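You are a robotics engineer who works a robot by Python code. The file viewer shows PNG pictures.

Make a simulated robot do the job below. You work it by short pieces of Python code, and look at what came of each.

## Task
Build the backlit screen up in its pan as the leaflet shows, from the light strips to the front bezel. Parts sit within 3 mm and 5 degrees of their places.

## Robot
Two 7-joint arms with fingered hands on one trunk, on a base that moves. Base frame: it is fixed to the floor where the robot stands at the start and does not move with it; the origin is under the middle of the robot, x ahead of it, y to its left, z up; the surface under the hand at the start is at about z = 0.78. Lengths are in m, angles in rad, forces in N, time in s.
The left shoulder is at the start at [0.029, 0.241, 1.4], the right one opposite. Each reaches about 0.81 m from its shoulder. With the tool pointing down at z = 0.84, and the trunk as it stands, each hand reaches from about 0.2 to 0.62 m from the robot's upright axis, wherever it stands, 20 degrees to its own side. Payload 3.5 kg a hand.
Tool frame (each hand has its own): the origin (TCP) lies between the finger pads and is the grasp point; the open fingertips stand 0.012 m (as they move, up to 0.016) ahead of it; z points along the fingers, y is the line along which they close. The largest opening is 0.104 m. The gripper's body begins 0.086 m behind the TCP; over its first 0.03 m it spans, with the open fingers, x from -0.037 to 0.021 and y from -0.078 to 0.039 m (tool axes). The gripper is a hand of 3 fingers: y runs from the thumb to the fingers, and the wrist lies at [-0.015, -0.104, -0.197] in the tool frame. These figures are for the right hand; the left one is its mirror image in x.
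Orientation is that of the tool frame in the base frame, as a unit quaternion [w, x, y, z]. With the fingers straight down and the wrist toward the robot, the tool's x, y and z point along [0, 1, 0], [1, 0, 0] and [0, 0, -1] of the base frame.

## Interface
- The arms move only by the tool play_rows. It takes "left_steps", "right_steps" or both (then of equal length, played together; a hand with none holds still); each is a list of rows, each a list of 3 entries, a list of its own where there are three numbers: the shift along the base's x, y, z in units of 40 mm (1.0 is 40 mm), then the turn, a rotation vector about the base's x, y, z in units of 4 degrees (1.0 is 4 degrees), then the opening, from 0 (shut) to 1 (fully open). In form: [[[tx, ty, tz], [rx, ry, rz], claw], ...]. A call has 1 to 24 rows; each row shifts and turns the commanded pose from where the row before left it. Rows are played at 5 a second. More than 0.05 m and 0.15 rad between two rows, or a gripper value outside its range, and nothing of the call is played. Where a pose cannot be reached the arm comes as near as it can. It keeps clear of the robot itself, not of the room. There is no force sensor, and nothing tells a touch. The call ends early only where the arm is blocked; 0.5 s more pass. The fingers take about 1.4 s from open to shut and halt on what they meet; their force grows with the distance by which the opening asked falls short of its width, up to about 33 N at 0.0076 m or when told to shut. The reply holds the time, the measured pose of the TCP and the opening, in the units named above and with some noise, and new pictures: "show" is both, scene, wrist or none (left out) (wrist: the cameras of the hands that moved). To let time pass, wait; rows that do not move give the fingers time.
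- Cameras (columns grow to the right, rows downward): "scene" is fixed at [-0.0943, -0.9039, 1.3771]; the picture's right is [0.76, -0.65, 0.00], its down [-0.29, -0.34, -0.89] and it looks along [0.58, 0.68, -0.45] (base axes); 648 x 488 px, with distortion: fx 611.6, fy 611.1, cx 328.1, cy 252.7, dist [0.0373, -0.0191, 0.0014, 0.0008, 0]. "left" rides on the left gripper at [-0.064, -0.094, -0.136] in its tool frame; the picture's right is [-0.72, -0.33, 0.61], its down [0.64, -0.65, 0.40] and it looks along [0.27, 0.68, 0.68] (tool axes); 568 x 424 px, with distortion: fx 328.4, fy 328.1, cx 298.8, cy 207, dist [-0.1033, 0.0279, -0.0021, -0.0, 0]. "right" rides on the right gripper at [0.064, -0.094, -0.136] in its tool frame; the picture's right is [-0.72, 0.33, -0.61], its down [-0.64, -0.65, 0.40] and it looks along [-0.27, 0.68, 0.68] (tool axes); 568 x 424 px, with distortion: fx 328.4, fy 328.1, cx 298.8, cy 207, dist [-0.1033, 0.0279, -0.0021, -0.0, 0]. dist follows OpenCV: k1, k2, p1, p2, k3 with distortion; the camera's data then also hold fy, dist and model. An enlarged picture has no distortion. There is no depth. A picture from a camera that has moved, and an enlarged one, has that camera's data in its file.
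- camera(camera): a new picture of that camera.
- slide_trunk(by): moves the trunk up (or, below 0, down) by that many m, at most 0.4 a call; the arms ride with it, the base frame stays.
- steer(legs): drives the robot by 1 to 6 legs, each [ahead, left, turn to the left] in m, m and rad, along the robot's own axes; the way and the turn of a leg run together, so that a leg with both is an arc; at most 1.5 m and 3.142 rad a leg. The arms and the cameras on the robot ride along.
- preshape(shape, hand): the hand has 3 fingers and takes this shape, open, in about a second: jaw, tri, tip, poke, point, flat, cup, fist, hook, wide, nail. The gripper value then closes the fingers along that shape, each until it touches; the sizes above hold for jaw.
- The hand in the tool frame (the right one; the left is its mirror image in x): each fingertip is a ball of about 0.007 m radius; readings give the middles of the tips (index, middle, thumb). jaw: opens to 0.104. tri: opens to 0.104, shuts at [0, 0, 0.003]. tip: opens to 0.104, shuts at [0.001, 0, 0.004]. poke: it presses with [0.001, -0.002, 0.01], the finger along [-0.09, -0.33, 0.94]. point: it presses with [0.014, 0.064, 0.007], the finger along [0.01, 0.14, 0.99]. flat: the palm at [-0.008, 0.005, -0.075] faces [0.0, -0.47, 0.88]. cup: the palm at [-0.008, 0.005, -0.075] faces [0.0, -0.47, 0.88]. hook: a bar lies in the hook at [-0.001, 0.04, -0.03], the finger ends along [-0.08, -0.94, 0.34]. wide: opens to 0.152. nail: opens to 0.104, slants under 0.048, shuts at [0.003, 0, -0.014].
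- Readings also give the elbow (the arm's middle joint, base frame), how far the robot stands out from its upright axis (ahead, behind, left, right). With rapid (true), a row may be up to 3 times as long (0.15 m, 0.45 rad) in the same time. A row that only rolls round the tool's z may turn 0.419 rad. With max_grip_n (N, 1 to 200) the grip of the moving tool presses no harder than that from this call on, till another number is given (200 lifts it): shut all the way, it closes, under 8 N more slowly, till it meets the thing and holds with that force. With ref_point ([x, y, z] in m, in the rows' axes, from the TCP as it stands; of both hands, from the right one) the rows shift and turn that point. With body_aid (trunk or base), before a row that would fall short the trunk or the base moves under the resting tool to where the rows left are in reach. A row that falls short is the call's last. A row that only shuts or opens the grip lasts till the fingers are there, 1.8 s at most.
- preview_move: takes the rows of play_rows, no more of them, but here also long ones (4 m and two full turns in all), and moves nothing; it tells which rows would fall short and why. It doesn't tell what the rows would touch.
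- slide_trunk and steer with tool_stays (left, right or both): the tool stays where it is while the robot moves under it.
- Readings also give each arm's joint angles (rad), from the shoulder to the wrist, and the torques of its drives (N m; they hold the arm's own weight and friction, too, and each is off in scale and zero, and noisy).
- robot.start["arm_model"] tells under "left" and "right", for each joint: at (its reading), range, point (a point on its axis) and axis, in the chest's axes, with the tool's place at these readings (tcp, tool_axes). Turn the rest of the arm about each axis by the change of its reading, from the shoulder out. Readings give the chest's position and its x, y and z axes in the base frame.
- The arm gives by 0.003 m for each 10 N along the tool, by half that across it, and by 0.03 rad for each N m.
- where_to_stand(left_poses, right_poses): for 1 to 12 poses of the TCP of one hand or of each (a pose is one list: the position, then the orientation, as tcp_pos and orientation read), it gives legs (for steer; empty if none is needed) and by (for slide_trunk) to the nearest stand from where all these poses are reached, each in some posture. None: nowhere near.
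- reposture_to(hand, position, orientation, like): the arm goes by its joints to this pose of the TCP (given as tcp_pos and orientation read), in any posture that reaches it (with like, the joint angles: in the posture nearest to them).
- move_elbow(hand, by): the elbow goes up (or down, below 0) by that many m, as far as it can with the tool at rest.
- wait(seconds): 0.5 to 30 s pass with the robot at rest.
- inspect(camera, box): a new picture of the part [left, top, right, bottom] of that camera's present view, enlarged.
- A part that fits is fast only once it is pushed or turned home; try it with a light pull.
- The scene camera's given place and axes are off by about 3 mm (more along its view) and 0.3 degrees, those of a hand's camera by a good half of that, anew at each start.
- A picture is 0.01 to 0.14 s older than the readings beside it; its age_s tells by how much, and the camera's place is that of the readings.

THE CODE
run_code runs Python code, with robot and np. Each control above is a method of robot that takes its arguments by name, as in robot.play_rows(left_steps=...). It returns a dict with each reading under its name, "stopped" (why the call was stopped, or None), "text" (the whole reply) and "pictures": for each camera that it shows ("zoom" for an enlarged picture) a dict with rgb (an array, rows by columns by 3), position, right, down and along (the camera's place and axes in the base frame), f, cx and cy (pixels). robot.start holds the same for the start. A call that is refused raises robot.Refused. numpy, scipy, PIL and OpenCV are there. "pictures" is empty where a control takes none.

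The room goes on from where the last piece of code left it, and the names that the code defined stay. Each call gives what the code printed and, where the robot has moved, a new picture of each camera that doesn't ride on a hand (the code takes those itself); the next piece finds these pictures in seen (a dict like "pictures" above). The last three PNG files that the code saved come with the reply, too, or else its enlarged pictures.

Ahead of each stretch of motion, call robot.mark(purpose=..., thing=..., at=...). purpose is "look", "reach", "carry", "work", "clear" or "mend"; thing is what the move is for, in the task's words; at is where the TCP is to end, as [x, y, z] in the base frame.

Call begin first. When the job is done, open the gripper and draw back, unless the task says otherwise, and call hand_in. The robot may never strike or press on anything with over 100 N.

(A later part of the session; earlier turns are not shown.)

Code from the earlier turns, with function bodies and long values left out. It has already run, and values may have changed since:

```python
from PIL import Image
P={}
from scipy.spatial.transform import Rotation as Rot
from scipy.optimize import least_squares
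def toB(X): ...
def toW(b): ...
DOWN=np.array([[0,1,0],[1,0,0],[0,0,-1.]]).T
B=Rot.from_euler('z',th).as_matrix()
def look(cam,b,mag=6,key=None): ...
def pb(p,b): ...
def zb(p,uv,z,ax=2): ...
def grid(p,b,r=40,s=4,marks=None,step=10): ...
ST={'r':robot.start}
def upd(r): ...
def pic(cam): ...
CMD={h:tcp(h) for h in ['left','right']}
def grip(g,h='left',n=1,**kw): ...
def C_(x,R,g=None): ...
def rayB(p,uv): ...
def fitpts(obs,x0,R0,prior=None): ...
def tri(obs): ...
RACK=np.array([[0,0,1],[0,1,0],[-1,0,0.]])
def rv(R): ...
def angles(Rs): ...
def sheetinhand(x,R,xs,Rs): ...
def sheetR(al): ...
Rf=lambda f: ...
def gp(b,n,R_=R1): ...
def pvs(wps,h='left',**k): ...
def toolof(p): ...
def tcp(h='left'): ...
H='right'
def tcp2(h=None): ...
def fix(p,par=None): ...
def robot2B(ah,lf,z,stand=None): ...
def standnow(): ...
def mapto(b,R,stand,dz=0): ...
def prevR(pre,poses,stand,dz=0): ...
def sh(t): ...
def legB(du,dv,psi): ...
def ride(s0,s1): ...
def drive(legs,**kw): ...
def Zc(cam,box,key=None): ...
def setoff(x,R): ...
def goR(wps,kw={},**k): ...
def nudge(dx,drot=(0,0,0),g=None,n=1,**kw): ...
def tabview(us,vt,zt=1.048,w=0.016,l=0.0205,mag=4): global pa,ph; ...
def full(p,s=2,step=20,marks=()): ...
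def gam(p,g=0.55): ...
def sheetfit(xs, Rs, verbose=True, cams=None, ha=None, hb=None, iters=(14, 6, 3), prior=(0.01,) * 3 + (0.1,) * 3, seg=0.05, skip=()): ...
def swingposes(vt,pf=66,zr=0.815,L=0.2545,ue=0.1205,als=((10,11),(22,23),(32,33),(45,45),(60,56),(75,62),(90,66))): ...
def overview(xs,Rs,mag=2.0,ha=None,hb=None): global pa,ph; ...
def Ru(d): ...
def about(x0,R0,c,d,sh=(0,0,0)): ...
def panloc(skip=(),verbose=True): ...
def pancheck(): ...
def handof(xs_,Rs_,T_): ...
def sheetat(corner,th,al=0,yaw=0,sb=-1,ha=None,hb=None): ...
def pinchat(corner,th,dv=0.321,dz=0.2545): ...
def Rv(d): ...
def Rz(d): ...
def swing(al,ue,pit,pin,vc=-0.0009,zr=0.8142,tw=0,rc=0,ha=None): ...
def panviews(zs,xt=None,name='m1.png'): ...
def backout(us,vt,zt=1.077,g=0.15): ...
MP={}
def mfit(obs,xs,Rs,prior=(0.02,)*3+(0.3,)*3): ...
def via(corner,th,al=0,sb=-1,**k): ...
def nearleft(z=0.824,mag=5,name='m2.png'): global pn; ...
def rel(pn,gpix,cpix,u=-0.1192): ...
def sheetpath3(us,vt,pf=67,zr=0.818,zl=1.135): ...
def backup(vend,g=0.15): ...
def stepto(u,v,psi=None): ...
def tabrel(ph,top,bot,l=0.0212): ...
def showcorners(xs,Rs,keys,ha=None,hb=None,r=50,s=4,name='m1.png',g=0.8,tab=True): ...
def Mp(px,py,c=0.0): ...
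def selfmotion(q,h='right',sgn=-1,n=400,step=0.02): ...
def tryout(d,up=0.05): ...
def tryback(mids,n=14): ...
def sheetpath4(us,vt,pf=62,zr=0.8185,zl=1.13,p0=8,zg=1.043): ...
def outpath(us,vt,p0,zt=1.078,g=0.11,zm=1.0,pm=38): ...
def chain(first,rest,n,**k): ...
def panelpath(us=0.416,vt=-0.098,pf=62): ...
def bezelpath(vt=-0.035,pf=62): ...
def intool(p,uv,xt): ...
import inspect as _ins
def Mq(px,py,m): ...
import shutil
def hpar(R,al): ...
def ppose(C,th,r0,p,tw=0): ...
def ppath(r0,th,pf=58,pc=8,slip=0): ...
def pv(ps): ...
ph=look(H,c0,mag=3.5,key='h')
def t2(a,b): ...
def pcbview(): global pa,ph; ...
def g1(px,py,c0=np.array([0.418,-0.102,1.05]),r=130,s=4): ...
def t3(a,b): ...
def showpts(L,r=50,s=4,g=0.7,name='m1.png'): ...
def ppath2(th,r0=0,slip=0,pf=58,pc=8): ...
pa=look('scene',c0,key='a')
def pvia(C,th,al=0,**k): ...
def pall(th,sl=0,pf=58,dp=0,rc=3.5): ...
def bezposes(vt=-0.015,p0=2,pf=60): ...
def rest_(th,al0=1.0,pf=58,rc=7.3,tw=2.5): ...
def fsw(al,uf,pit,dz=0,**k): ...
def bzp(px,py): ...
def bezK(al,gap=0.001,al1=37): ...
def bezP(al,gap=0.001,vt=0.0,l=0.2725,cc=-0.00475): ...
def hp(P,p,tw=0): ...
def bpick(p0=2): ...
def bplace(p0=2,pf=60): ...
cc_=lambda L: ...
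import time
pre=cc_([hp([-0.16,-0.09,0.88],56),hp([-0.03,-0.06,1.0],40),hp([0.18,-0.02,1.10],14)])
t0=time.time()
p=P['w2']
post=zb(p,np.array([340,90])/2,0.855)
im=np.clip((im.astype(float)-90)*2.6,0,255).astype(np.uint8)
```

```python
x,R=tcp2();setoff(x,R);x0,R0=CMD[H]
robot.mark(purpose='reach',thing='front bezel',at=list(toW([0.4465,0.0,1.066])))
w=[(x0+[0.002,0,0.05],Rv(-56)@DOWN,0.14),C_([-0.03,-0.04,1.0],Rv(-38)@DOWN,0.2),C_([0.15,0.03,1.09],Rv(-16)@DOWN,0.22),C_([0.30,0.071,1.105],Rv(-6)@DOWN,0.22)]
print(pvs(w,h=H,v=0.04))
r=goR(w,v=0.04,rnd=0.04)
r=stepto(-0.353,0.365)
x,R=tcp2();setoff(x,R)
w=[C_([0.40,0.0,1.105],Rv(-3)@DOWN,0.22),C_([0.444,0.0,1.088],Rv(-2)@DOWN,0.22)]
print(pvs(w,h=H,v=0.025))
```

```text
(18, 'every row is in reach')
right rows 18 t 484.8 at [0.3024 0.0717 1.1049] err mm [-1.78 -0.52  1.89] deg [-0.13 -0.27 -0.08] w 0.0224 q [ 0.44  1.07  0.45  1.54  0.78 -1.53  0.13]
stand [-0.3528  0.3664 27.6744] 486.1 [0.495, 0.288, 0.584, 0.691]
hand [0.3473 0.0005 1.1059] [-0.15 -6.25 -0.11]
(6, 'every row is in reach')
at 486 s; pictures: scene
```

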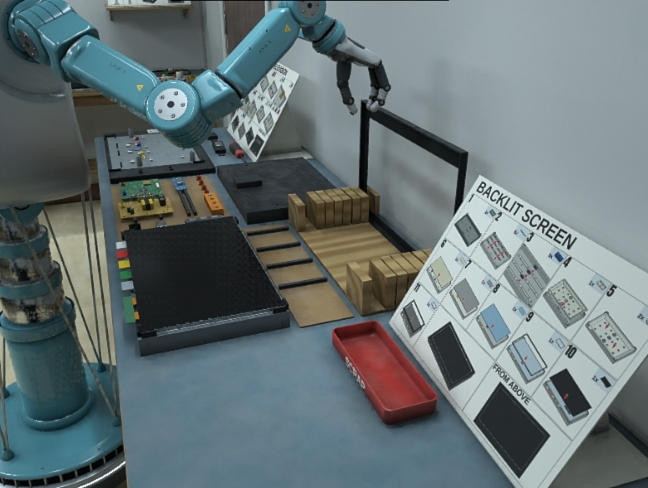

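```python
r=goR(w,v=0.025,ease=2)
x,R=tcp2();print(x,rv(R@DOWN.T),ST['r']['right_fingertips'])
def rimview(c0=np.array([0.446,0.0,1.07])):
    global pa,ph,RC
    RC=c0;pa=look('scene',c0,key='a');ph=look(H,c0,mag=3.5,key='h')
    mk=[[u_,v_,z_] for v_ in(-0.03,0.03) for u_,z_ in((0.4394,1.0665),(0.4539,1.0665),(0.4394,1.0635))]
    Image.fromarray(grid(gam(pa,0.6),c0,130,4,marks=[pb(pa,np.array(m)) for m in mk],step=20)).save('m1.png')
    Image.fromarray(full(gam(ph,0.6),marks=[pb(ph,np.array(m)) for m in mk])).save('m2.png')
rimview()
```

```text
right rows 6 t 487.7 at [0.4436 0.0016 1.0871] err mm [-2.47  1.46  1.52] deg [-0.21 -0.16 -0.04] w 0.0224 q [ 1.21  0.97 -0.13  0.78  0.64 -1.33 -0.14]
[0.4434 0.0008 1.0871] [-0.08 -1.89  0.04] [[0.006, 0.0181, 0.0041], [-0.0105, 0.0183, 0.0035], [-0.0001, -0.0193, 0.0027]]
at 488 s; pictures: scene, m1.png, m2.png
```

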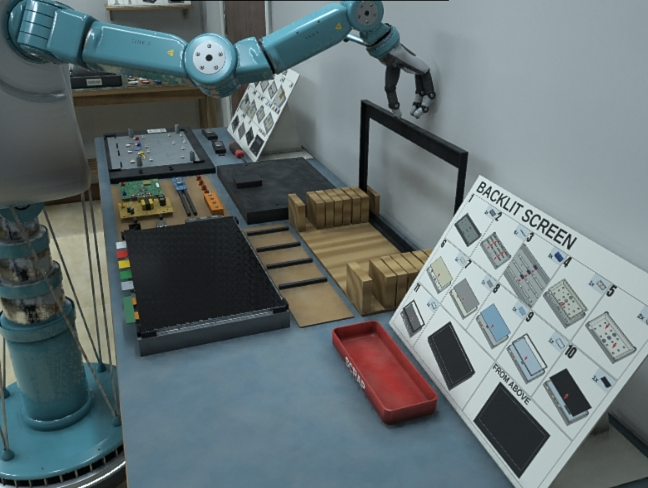

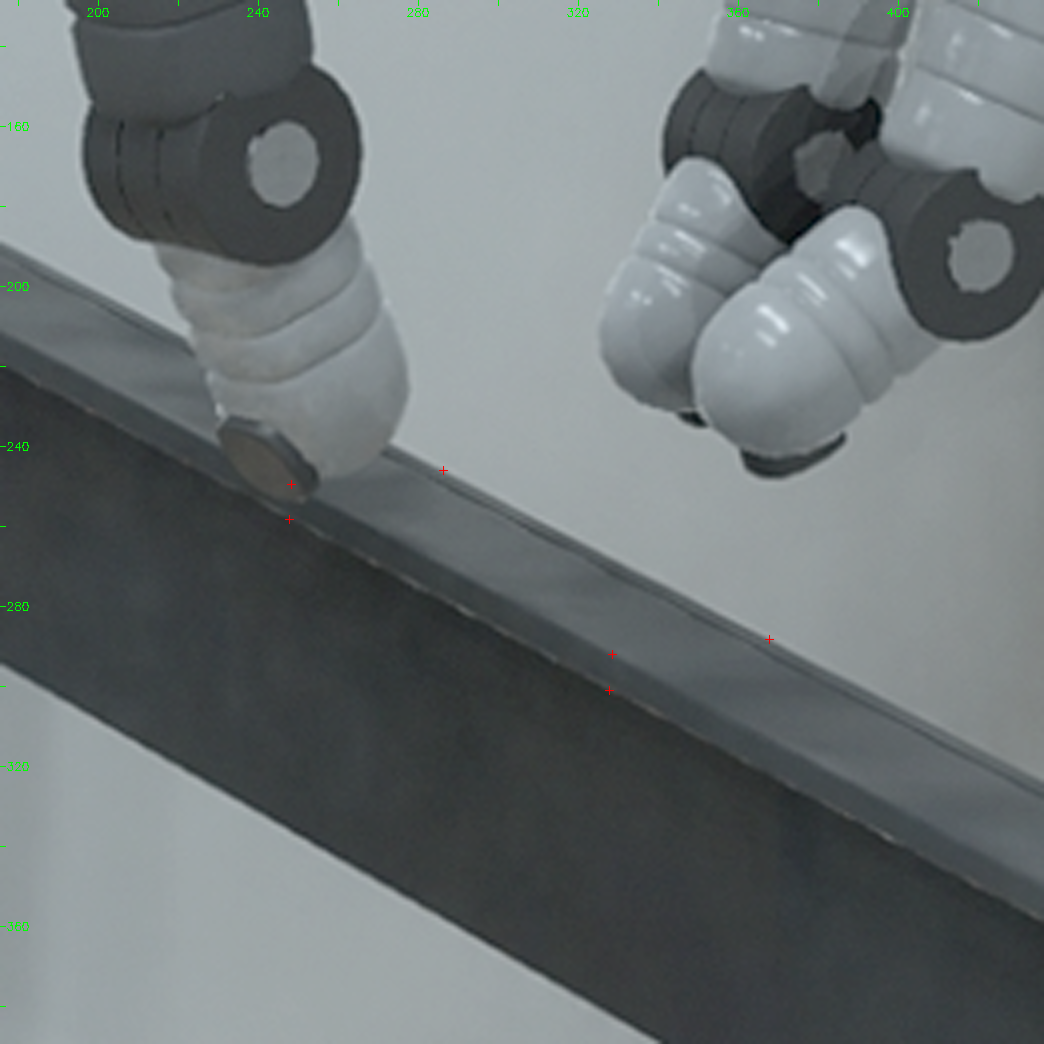

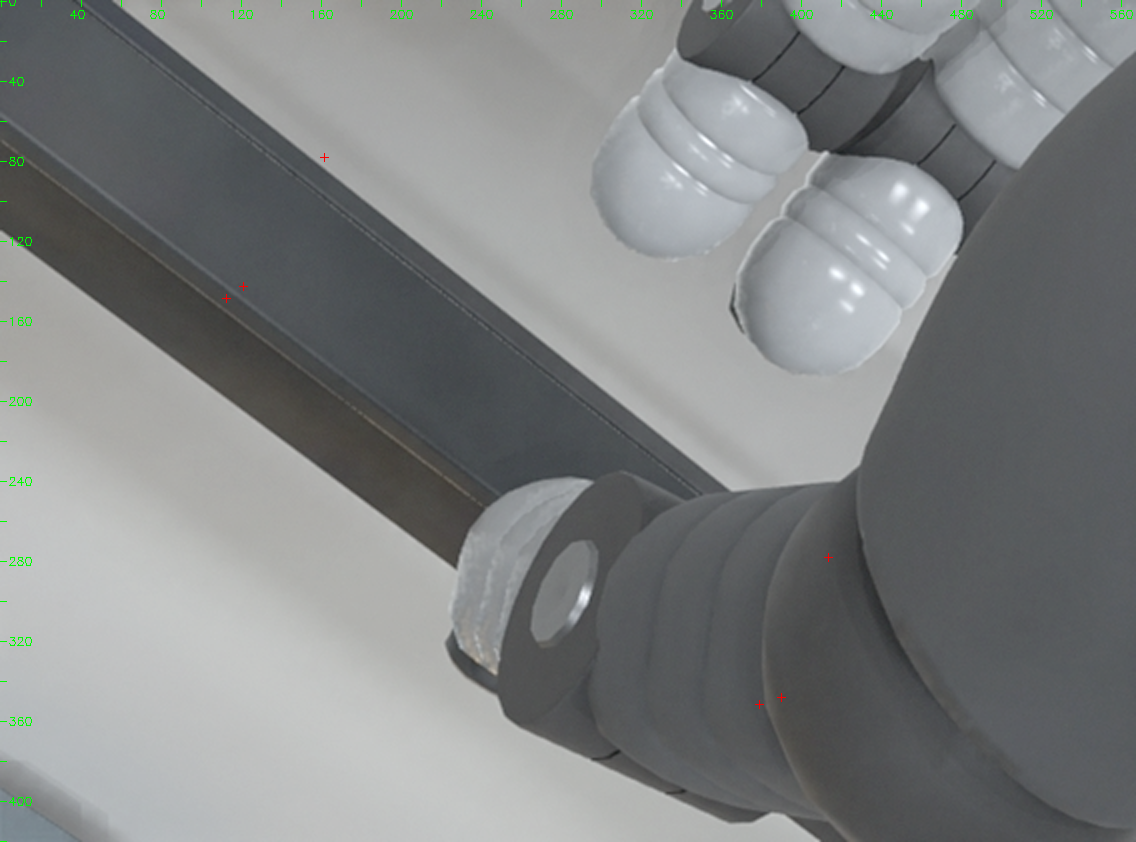

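```python
def g1(px,py,r=130,s=4):return np.round(pb(pa,RC))+(np.array([px,py])+0.5)/s-0.5-r
def t3(a,b):return tri([(pa,g1(*a)),(ph,np.array(b)/2)])
def edge(a,b):
    A=[];bb=[]
    for p,uv in((pa,g1(*a)),(ph,np.array(b)/2)):
        o,d=rayB(p,uv);n=np.array([-d[2],d[0]]);A.append(n);bb.append(n@o[[0,2]])
    return np.linalg.solve(np.array(A),np.array(bb))
print('front top',edge((450,574),(400,419)),'front low',edge((450,605),(400,443)),'back top',edge((600,553),(600,387)))
print('mid',t3((785,372),(819,293)),'idx',t3((688,325),(671,180)))
for nm,t in zip(('idx','mid','thumb'),ST['r']['right_fingertips']):print(nm,x+R@t)
print('thumb cam',zb(pa,g1(312,388),0.0,ax=1))
```

```text
front top [0.4384 1.0666] front low [0.438  1.0643] back top [0.4526 1.0671]
mid (array([ 0.4639, -0.0104,  1.0831]), np.float64(0.9264111229916175)) idx (array([0.4635, 0.0068, 1.083 ]), np.float64(1.5543492135258437))
idx [0.4616 0.0068 1.0836]
mid [ 0.4618 -0.0097  1.0842]
thumb [0.4242 0.0007 1.0837]
thumb cam [0.4257 0.     1.0828]
at 488 s; pictures: none, as the robot has not moved
```

```python
r=nudge([0.0008,0.0,-0.0213],n=5)
x,R=tcp2();print(x,rv(R@DOWN.T))
rimview(np.array([0.446,0.0,1.066]))
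```

```text
right rows 5 t 489.2 at [ 0.4443 -0.0003  1.0678] err mm [-2.52 -0.45  3.53] deg [-0.38 -0.23 -0.15] w 0.0224 q [ 1.14  0.96 -0.1   0.79  0.66 -1.28 -0.13]
[0.4445 0.0003 1.0677] [-0.25 -1.96 -0.07]
at 489 s; pictures: scene, m1.png, m2.png
```

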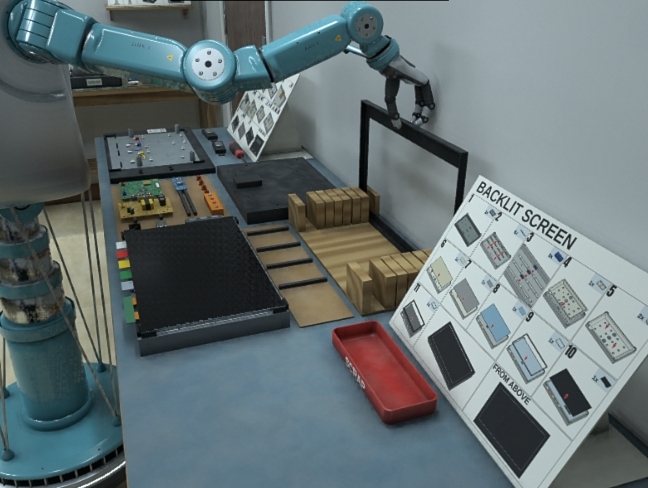

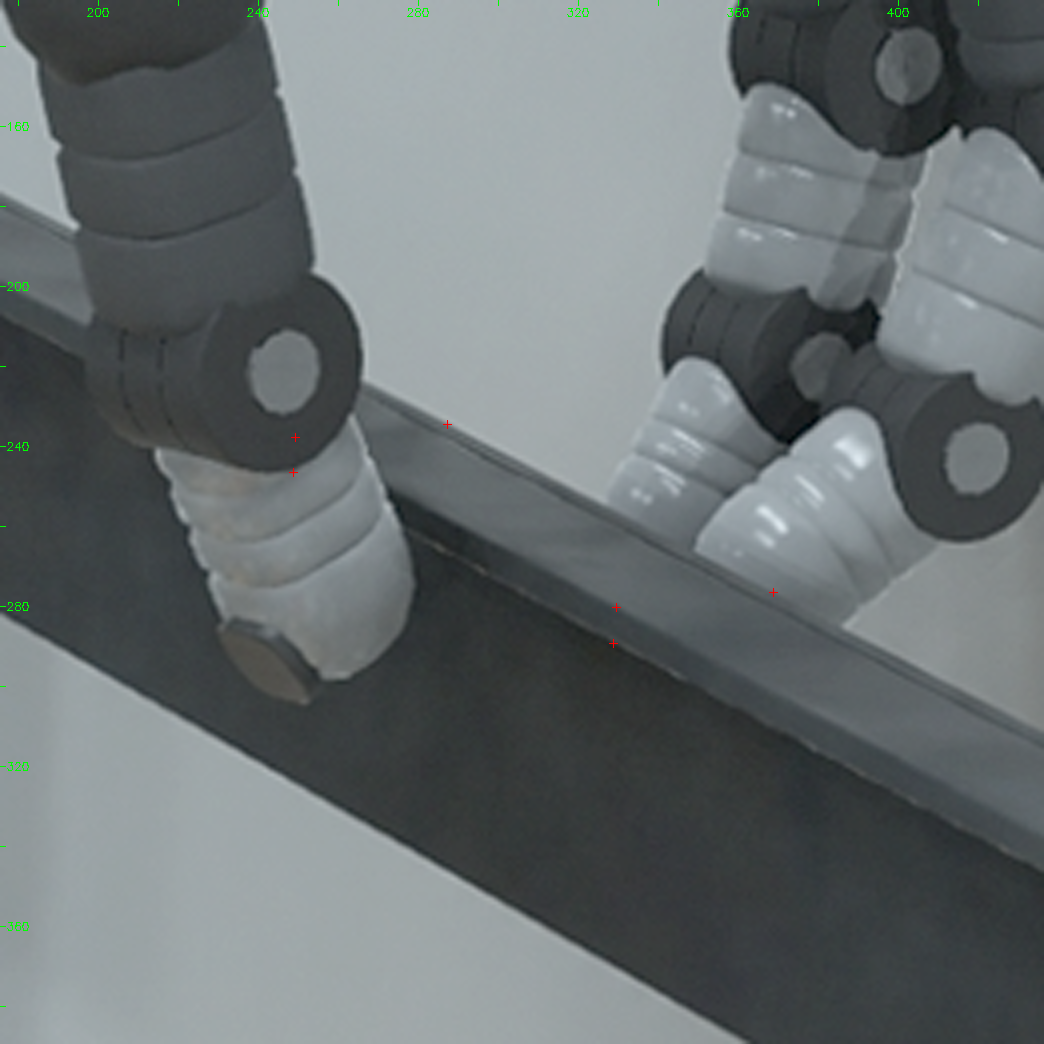

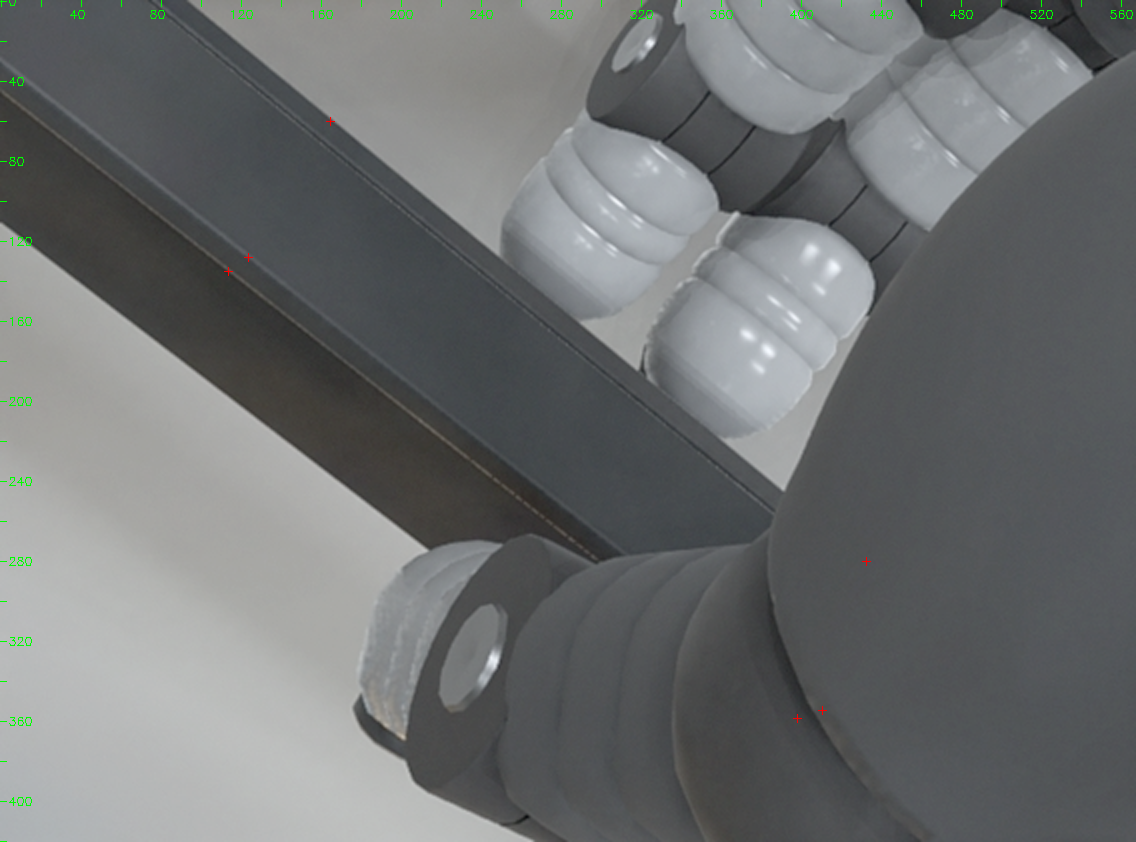

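```python
print('front top',edge((700,656),(400,377)),'front low',edge((700,688),(400,405)),'back top',edge((700,559),(600,342)))
print('thumb cam',zb(pa,g1(316,589),-0.0005,ax=1))
for nm,t in zip(('idx','mid','thumb'),ST['r']['right_fingertips']):print(nm,x+R@t)
```

```text
front top [0.4396 1.0661] front low [0.4393 1.0637] back top [0.4545 1.0658]
thumb cam [ 0.4267 -0.0005  1.062 ]
idx [0.4628 0.0063 1.0642]
mid [ 0.4629 -0.0102  1.0649]
thumb [0.4253 0.0002 1.0644]
at 489 s; pictures: none, as the robot has not moved
```

```python
r=nudge([0.0006,0,-0.0012],n=1)
r=grip(0.0,h=H,max_grip_n=22)
x,R=tcp2();print(x,rv(R@DOWN.T),ST['r']['right_fingertips'])
rimview(np.array([0.446,0.0,1.066]))
```

```text
right rows 1 t 489.7 at [0.4459 0.0023 1.0652] err mm [-1.58  2.14  2.15] deg [-0.31 -0.17 -0.08] w 0.0224 q [ 1.14  0.96 -0.1   0.79  0.66 -1.28 -0.13]
right rows 1 t 491.4 at [ 0.4437 -0.0001  1.0655] err mm [-3.77 -0.32  2.44] deg [-0.41 -0.39 -0.21] w 0.0105 q [ 1.13  0.97 -0.1   0.8   0.66 -1.28 -0.13]
[ 0.4443 -0.0003  1.0655] [-0.27 -2.13 -0.12] [[0.0069, 0.0104, 0.0022], [-0.011, 0.0116, 0.0031], [-0.0001, -0.0117, 0.0014]]
at 491 s; pictures: scene, m1.png, m2.png
```

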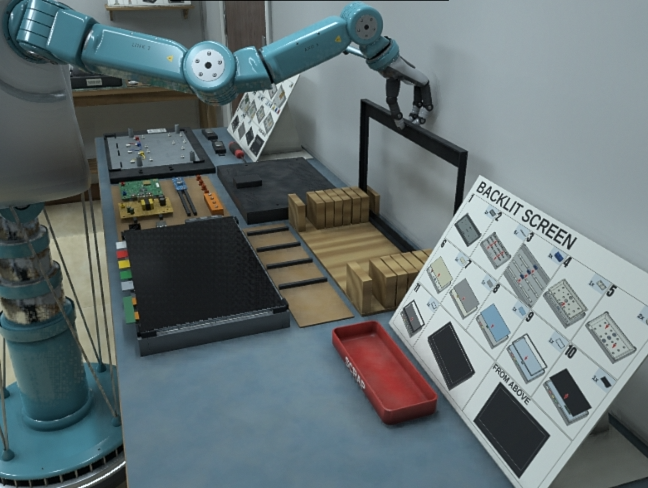

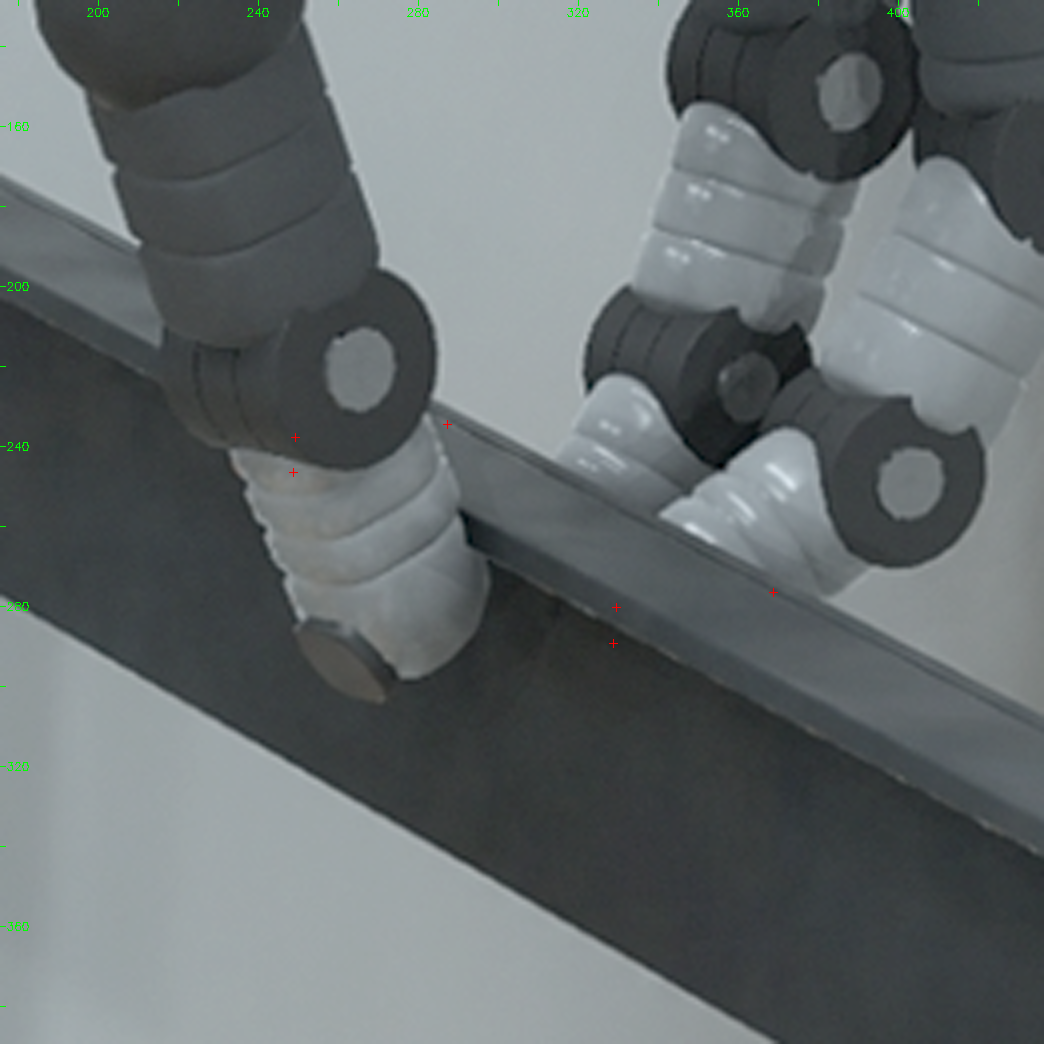

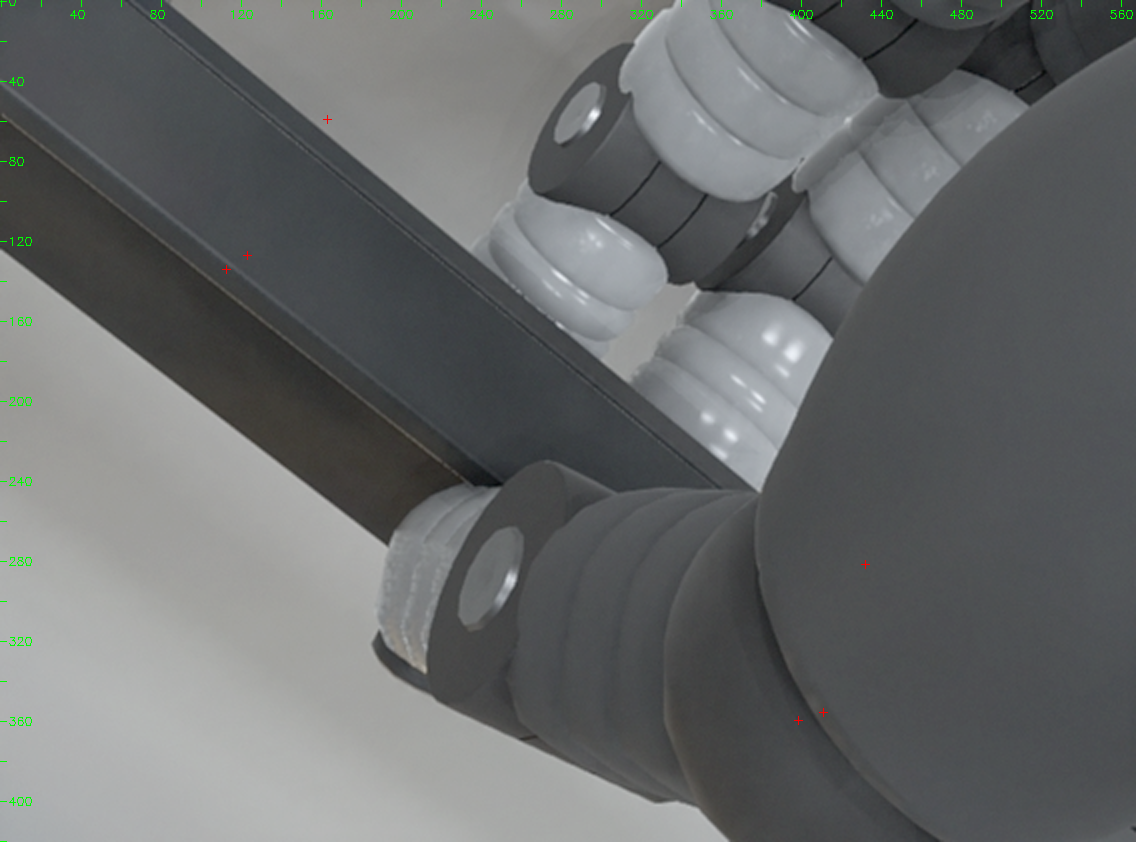

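```python
x,R=tcp2();setoff(x,R)
robot.mark(purpose='carry',thing='front bezel',at=list(toW([-0.147,0.0,0.821])))
w=[C_(x+[0.0008,0,0.083],R)]
print(pvs(w,h=H,v=0.014))
r=goR(w,v=0.014,ease=3.5)
r=upd(robot.wait(seconds=0.8))
x,R=tcp2();print(x,rv(R@DOWN.T),ST['r']['right_fingertips'])
# bezel frame: origin on the plate's inner face at the far inner corner line; a along the height (down in the rack), b left, c toward the front face of the screen
BN,BF,BW,BI=-0.2765,0.003,0.2193,0.2163
Rs=RACK.copy();xs=np.array([0.4500,0,x[2]-0.0025+0.0055-0.2765])
BL=[('scene',[BN,-BW,-0.012]),('scene',[BN,BW,-0.012]),('scene',[BF,-BW,-0.012]),('scene',[BF,BW,-0.012]),(H,[BN,-BW,-0.012]),(H,[BF,-BW,-0.012])]
showpts(BL[:5],g=0.55)
p=pic(H);Image.fromarray(full(gam(p,0.7),marks=[pb(p,xs+Rs@m[1]) for m in BL])).save('m2.png')
rimview(x+[0,0,-0.001]);shutil.copy('m1.png','m3.png');showpts(BL[:5],g=0.55);Image.fromarray(full(gam(p,0.7),marks=[pb(p,xs+Rs@m[1]) for m in BL])).save('m2.png')
```

```text
(8, 'every row is in reach')
right rows 10 t 494.4 at [ 0.4451 -0.0002  1.1477] err mm [-3.12 -0.38  1.66] deg [-0.32 -0.28 -0.14] w 0.0083 q [ 1.47  0.94 -0.21  0.66  0.55 -1.4  -0.19]
[0.4449 0.0004 1.1483] [-0.18 -2.02 -0.06] [[0.0093, 0.0069, 0.0032], [-0.0109, 0.0092, 0.0025], [0.0007, -0.0045, 0.0011]]
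at 495 s; pictures: scene, m3.png, m1.png, m2.png
```

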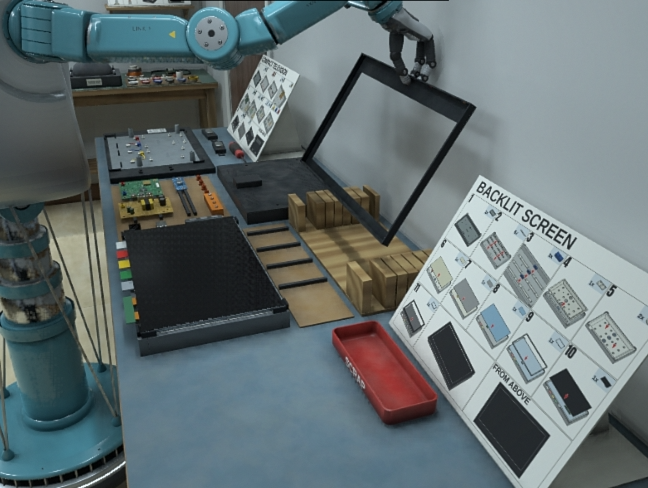

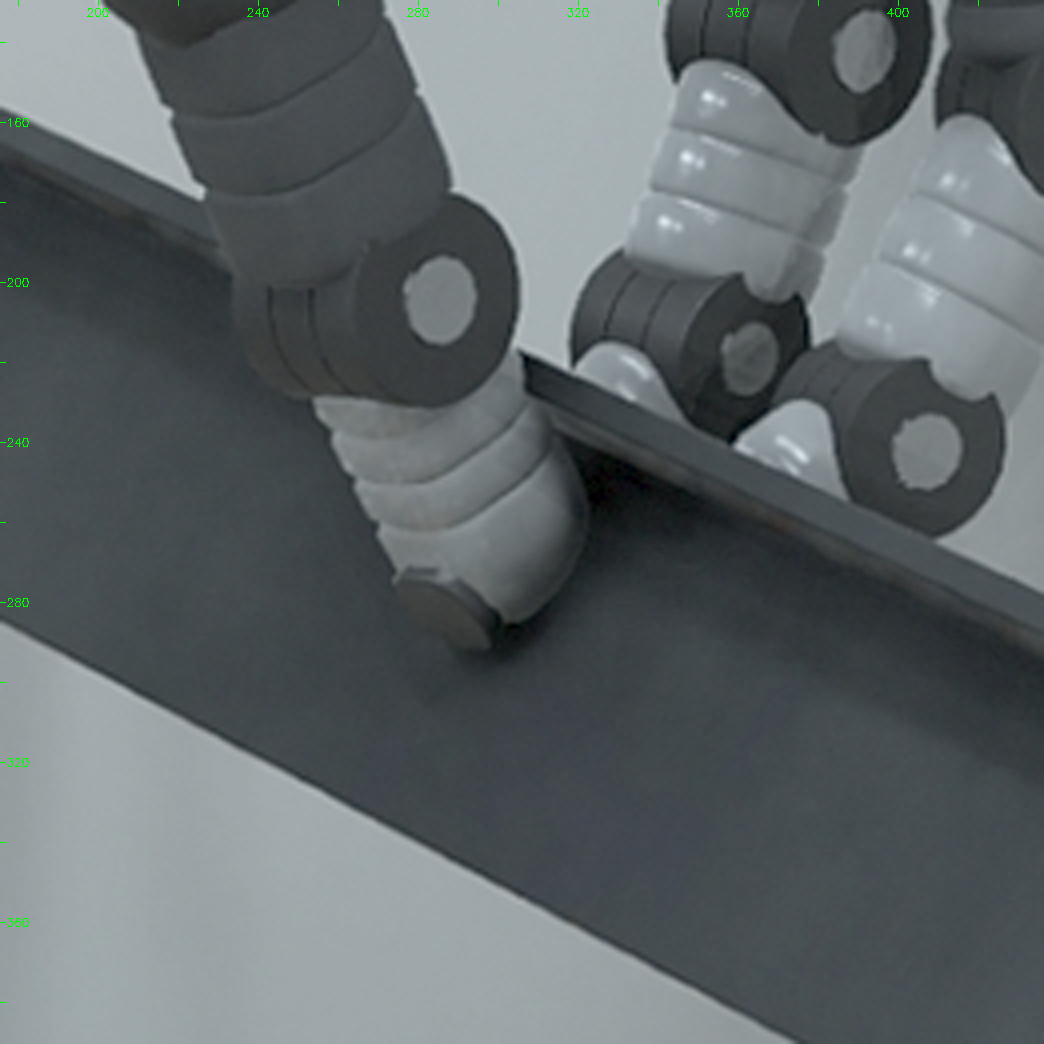

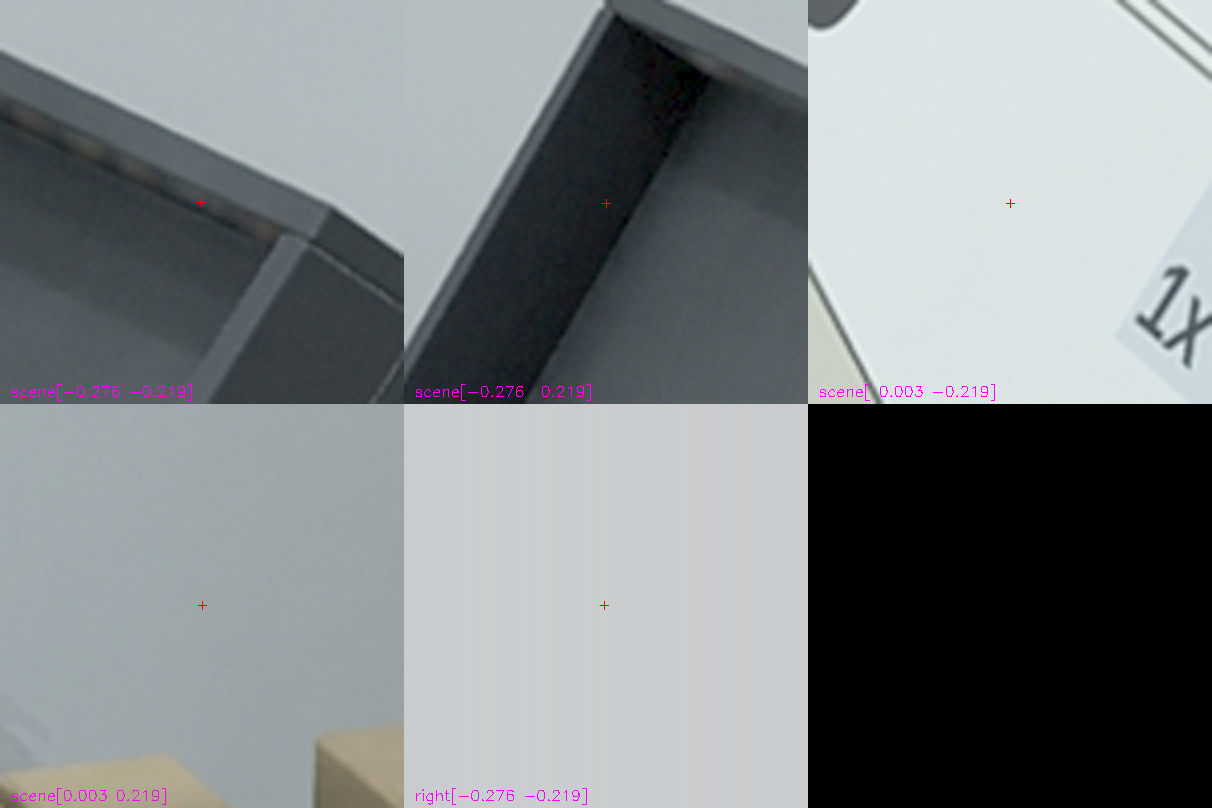

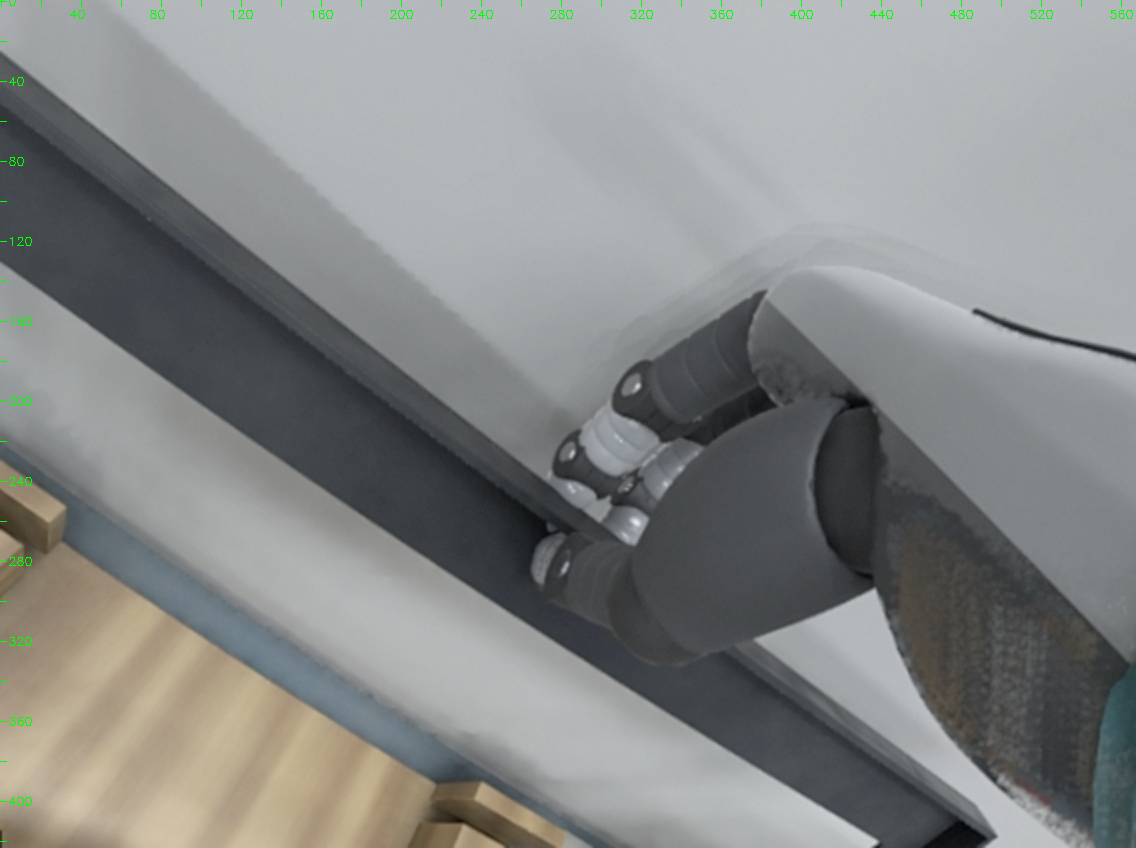

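```python
ps=pic('scene')
Rs=sheetR(-28);xs=x+R@[0,0,0.002]+Rs@[0.270,0,0]
obs=[(ps,np.array([360,53.]),[BN,BW,-0.012]),(ps,np.array([471,103.]),[BN,-BW,-0.012]),(ps,np.array([382,243.]),[BF,-BW,-0.012]),(ps,np.array([301,160.]),[BF,BW,-0.012])]
xs,Rs=fitpts(obs,xs,Rs,prior=[0.005]*3+[0.3]*3);print(xs,angles(Rs))
BL=[('scene',[BN,-BW,-0.012]),('scene',[BN,BW,-0.012]),('scene',[BF,-BW,-0.012]),('scene',[BF,BW,-0.012]),(H,[BN,-BW,-0.012])]
showpts(BL,g=0.55)
```

```text
fit res mm [2.18 1.7  1.45 1.97]
[0.3143 0.019  0.916 ] (np.float64(-31.19), array([ 2.94, -0.04,  1.72]))
at 495 s; pictures: m1.png
```

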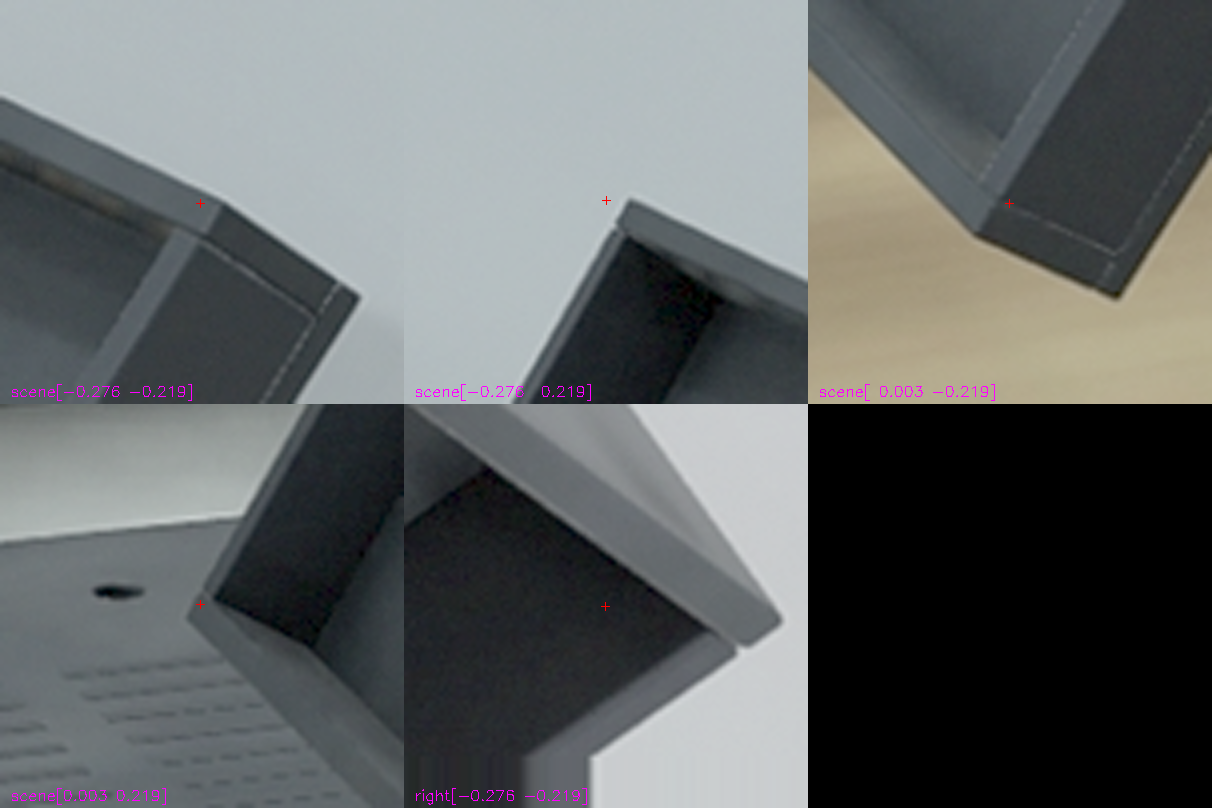

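```python
def bfit(obs,xs,Rs,prior=(0.02,)*3+(0.3,)*3):
    xs,Rs=fitpts(obs,xs,Rs,prior=list(prior));T=sheetinhand(x,R,xs,Rs)
    for nm,m in(('far right tip',[0,-BI,-0.012]),('far left tip',[0,BI,-0.012]),('near right',[BN,-BW,-0.012]),('near left',[BN,BW,-0.012])):print(nm,xs+Rs@m)
    print('tips in bezel mm',[((x+R@t-xs)@Rs*1000).round(1).tolist() for t in ST['r']['right_fingertips']])
    return xs,Rs,T
S=-0.012;O=0.0025
obs=[Mp(221,203,S),Mp(361,297,O),Mp(630,199,S),Mp(976,236,S),Mp(1118,299,O),Mp(186,617,S),Mp(784,621,S)]
xs,Rs,T_=bfit(obs,xs,Rs)
```

```text
fit res mm [1.19 0.83 1.13 2.44 2.29 0.67 5.53]
sheet [0.6635 0.22   0.9166] (np.float64(-32.08), array([ 2.68, -0.03,  1.6 ])) pinch in sheet mm [ -82.7 -202.6 -316.6] turn in hand [ 2.36 34.06  2.39]
far right tip [0.6594 0.0035 0.9128]
far left tip [0.6473 0.4354 0.933 ]
near right [ 0.8063 -0.0064  1.1469]
near left [0.794  0.4316 1.1674]
tips in bezel mm [[-86.6, -193.5, -310.6], [-89.0, -213.6, -310.1], [-82.2, -201.6, -321.6]]
at 495 s; pictures: none, as the robot has not moved
```

```python
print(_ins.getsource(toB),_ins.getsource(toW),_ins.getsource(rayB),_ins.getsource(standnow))
import linecache,re
hits=[]
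for fn,ent in list(linecache.cache.items()):
    if len(ent)==4:
        for ln in ent[2]:
            if re.search(r'(^|[;\s,])(O|S)\s*=[^=]',ln) and 'site-packages' not in fn and '/lib/python' not in fn:hits.append((fn,ln.strip()[:220]))
for h in hits:print(h)
```

```text
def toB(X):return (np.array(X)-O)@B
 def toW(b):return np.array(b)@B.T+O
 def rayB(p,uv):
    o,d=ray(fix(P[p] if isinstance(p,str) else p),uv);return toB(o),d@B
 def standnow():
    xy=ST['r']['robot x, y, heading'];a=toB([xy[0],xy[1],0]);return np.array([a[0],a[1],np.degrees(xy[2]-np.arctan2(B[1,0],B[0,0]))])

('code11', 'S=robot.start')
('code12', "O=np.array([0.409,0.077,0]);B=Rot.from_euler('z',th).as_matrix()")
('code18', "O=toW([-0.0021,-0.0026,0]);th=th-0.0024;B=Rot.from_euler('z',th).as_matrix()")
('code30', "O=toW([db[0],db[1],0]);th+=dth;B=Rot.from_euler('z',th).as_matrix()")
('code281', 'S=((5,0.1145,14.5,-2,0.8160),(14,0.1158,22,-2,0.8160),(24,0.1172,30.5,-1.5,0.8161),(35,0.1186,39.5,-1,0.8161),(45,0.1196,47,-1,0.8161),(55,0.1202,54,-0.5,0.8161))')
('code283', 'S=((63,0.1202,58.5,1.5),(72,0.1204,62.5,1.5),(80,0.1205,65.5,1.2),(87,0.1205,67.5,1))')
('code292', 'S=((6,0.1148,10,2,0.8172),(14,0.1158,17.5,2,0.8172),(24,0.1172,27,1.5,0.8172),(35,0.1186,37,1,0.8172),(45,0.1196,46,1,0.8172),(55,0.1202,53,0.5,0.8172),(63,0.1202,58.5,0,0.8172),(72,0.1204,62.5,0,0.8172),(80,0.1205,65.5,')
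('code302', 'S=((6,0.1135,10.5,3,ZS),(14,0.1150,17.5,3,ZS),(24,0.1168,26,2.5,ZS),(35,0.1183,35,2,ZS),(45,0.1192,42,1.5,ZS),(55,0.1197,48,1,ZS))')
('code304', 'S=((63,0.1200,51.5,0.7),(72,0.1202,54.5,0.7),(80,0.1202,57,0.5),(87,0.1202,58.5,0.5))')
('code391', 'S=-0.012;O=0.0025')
at 495 s; pictures: none, as the robot has not moved
```

```python
O=np.zeros(3)
b0=zb(P['w2'],np.array([340,90])/2,0.855);O=B@(b0-post);print(O,standnow(),tcp2()[0])
SK=-0.012;PO=0.0025
Rs=sheetR(-31);xs=np.array([0.3143,0.019,0.916])
obs=[Mp(221,203,SK),Mp(361,297,PO),Mp(630,199,SK),Mp(976,236,SK),Mp(1118,299,PO),Mp(186,617,SK),Mp(784,621,SK)]
x,R=tcp2()
xs,Rs,T_=bfit(obs,xs,Rs)
```

```text
[0.4075 0.0742 0.    ] [-0.3526  0.366  27.6744] [0.4449 0.0004 1.1483]
fit res mm [1.17 0.81 1.12 2.44 2.3  0.66 5.54]
sheet [0.3093 0.011  0.919 ] (np.float64(-32.08), array([ 2.68, -0.03,  1.6 ])) pinch in sheet mm [-263.5   -3.8   -5.1] turn in hand [ 2.37 34.05  2.39]
far right tip [ 0.3052 -0.2056  0.9153]
far left tip [0.2931 0.2264 0.9355]
near right [ 0.4521 -0.2155  1.1494]
near left [0.4398 0.2225 1.1699]
tips in bezel mm [[-267.4, 5.3, 0.9], [-269.8, -14.9, 1.4], [-263.0, -2.9, -10.1]]
at 495 s; pictures: none, as the robot has not moved
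```

```python
def fitdim(obs,x0,R0):
    rs=[rayB(p,uv) for p,uv,m in obs];M=np.array([m for p,uv,m in obs],float);Os=np.array([r_[0] for r_ in rs]);Ds=np.array([r_[1] for r_ in rs])
    def f(z):
        Rr=Rot.from_rotvec(z[3:6]).as_matrix()@R0;MM=M.copy();MM[:,0]+=np.where(M[:,0]<-0.1,z[6],0);MM[:,1]+=np.sign(M[:,1])*z[7]
        return np.r_[(np.cross(MM@Rr.T+x0+z[:3]-Os,Ds)/0.0002).ravel(),z[6:]/0.01]
    s=least_squares(f,np.zeros(8),x_scale=1e-3);print((np.linalg.norm(s.fun[:-2].reshape(-1,3),axis=1)*0.2).round(2),s.x[6:])
    return x0+s.x[:3],Rot.from_rotvec(s.x[3:6]).as_matrix()@R0
a_,b_=fitdim(obs,xs,Rs);print(a_,angles(b_))
a_,b_=fitpts(obs[:6],xs,Rs,prior=[0.1]*3+[1]*3);print(a_,angles(b_),pb(MP['k'][4][1],a_+b_@[BN,-BW,SK]),obs[6][1])
p=pic(H);Image.fromarray(full(gam(p,0.7),marks=[pb(p,a_+b_@[aa,bb,cc2]) for aa,cc2 in((BN,SK),(-0.24,0)) for bb in np.arange(-0.2193,0.2,0.04)])).save('m2.png')
```

```text
[2.14 1.95 0.15 0.09 0.12 0.16 4.11] [-0.0043  0.0059]
[0.3116 0.019  0.9148] (np.float64(-31.87), array([ 2.34, -0.03,  0.94]))
fit res mm [0.13 0.07 0.1  0.1  0.09 0.09]
[0.3069 0.0059 0.92  ] (np.float64(-31.7), array([ 2.75, -0.04,  1.26])) [345.1207 449.086 ] [333.625 385.875]
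at 495 s; pictures: m2.png
```

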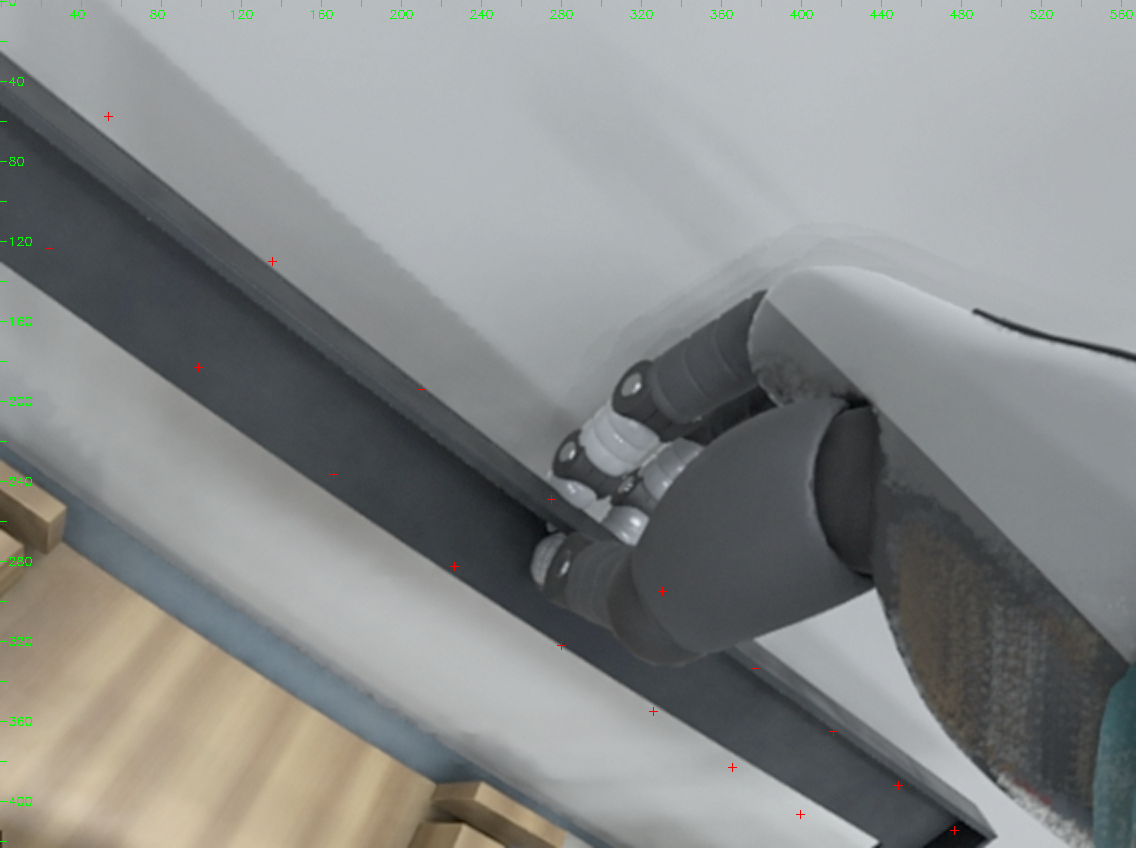

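```python
xs,Rs=a_,b_
for i in range(3):
    r=upd(robot.wait(seconds=0.6));print(r['time'],r['right_grip_width'],r['right_fingertips'])
x,R=tcp2();showpts(BL,g=0.55)
p=pic(H);Image.fromarray(full(gam(p,0.7))).save('m2.png')
```

```text
495.8 0.0078 [[0.008, 0.0068, 0.0032], [-0.0109, 0.0092, 0.0025], [0.0007, -0.0045, 0.0011]]
496.4 0.0078 [[0.008, 0.0068, 0.0032], [-0.0109, 0.0092, 0.0025], [0.0007, -0.0045, 0.0011]]
497.0 0.0085 [[0.0081, 0.0078, 0.003], [-0.0109, 0.0092, 0.0025], [0.0007, -0.0045, 0.0011]]
at 497 s; pictures: scene, m1.png, m2.png
```

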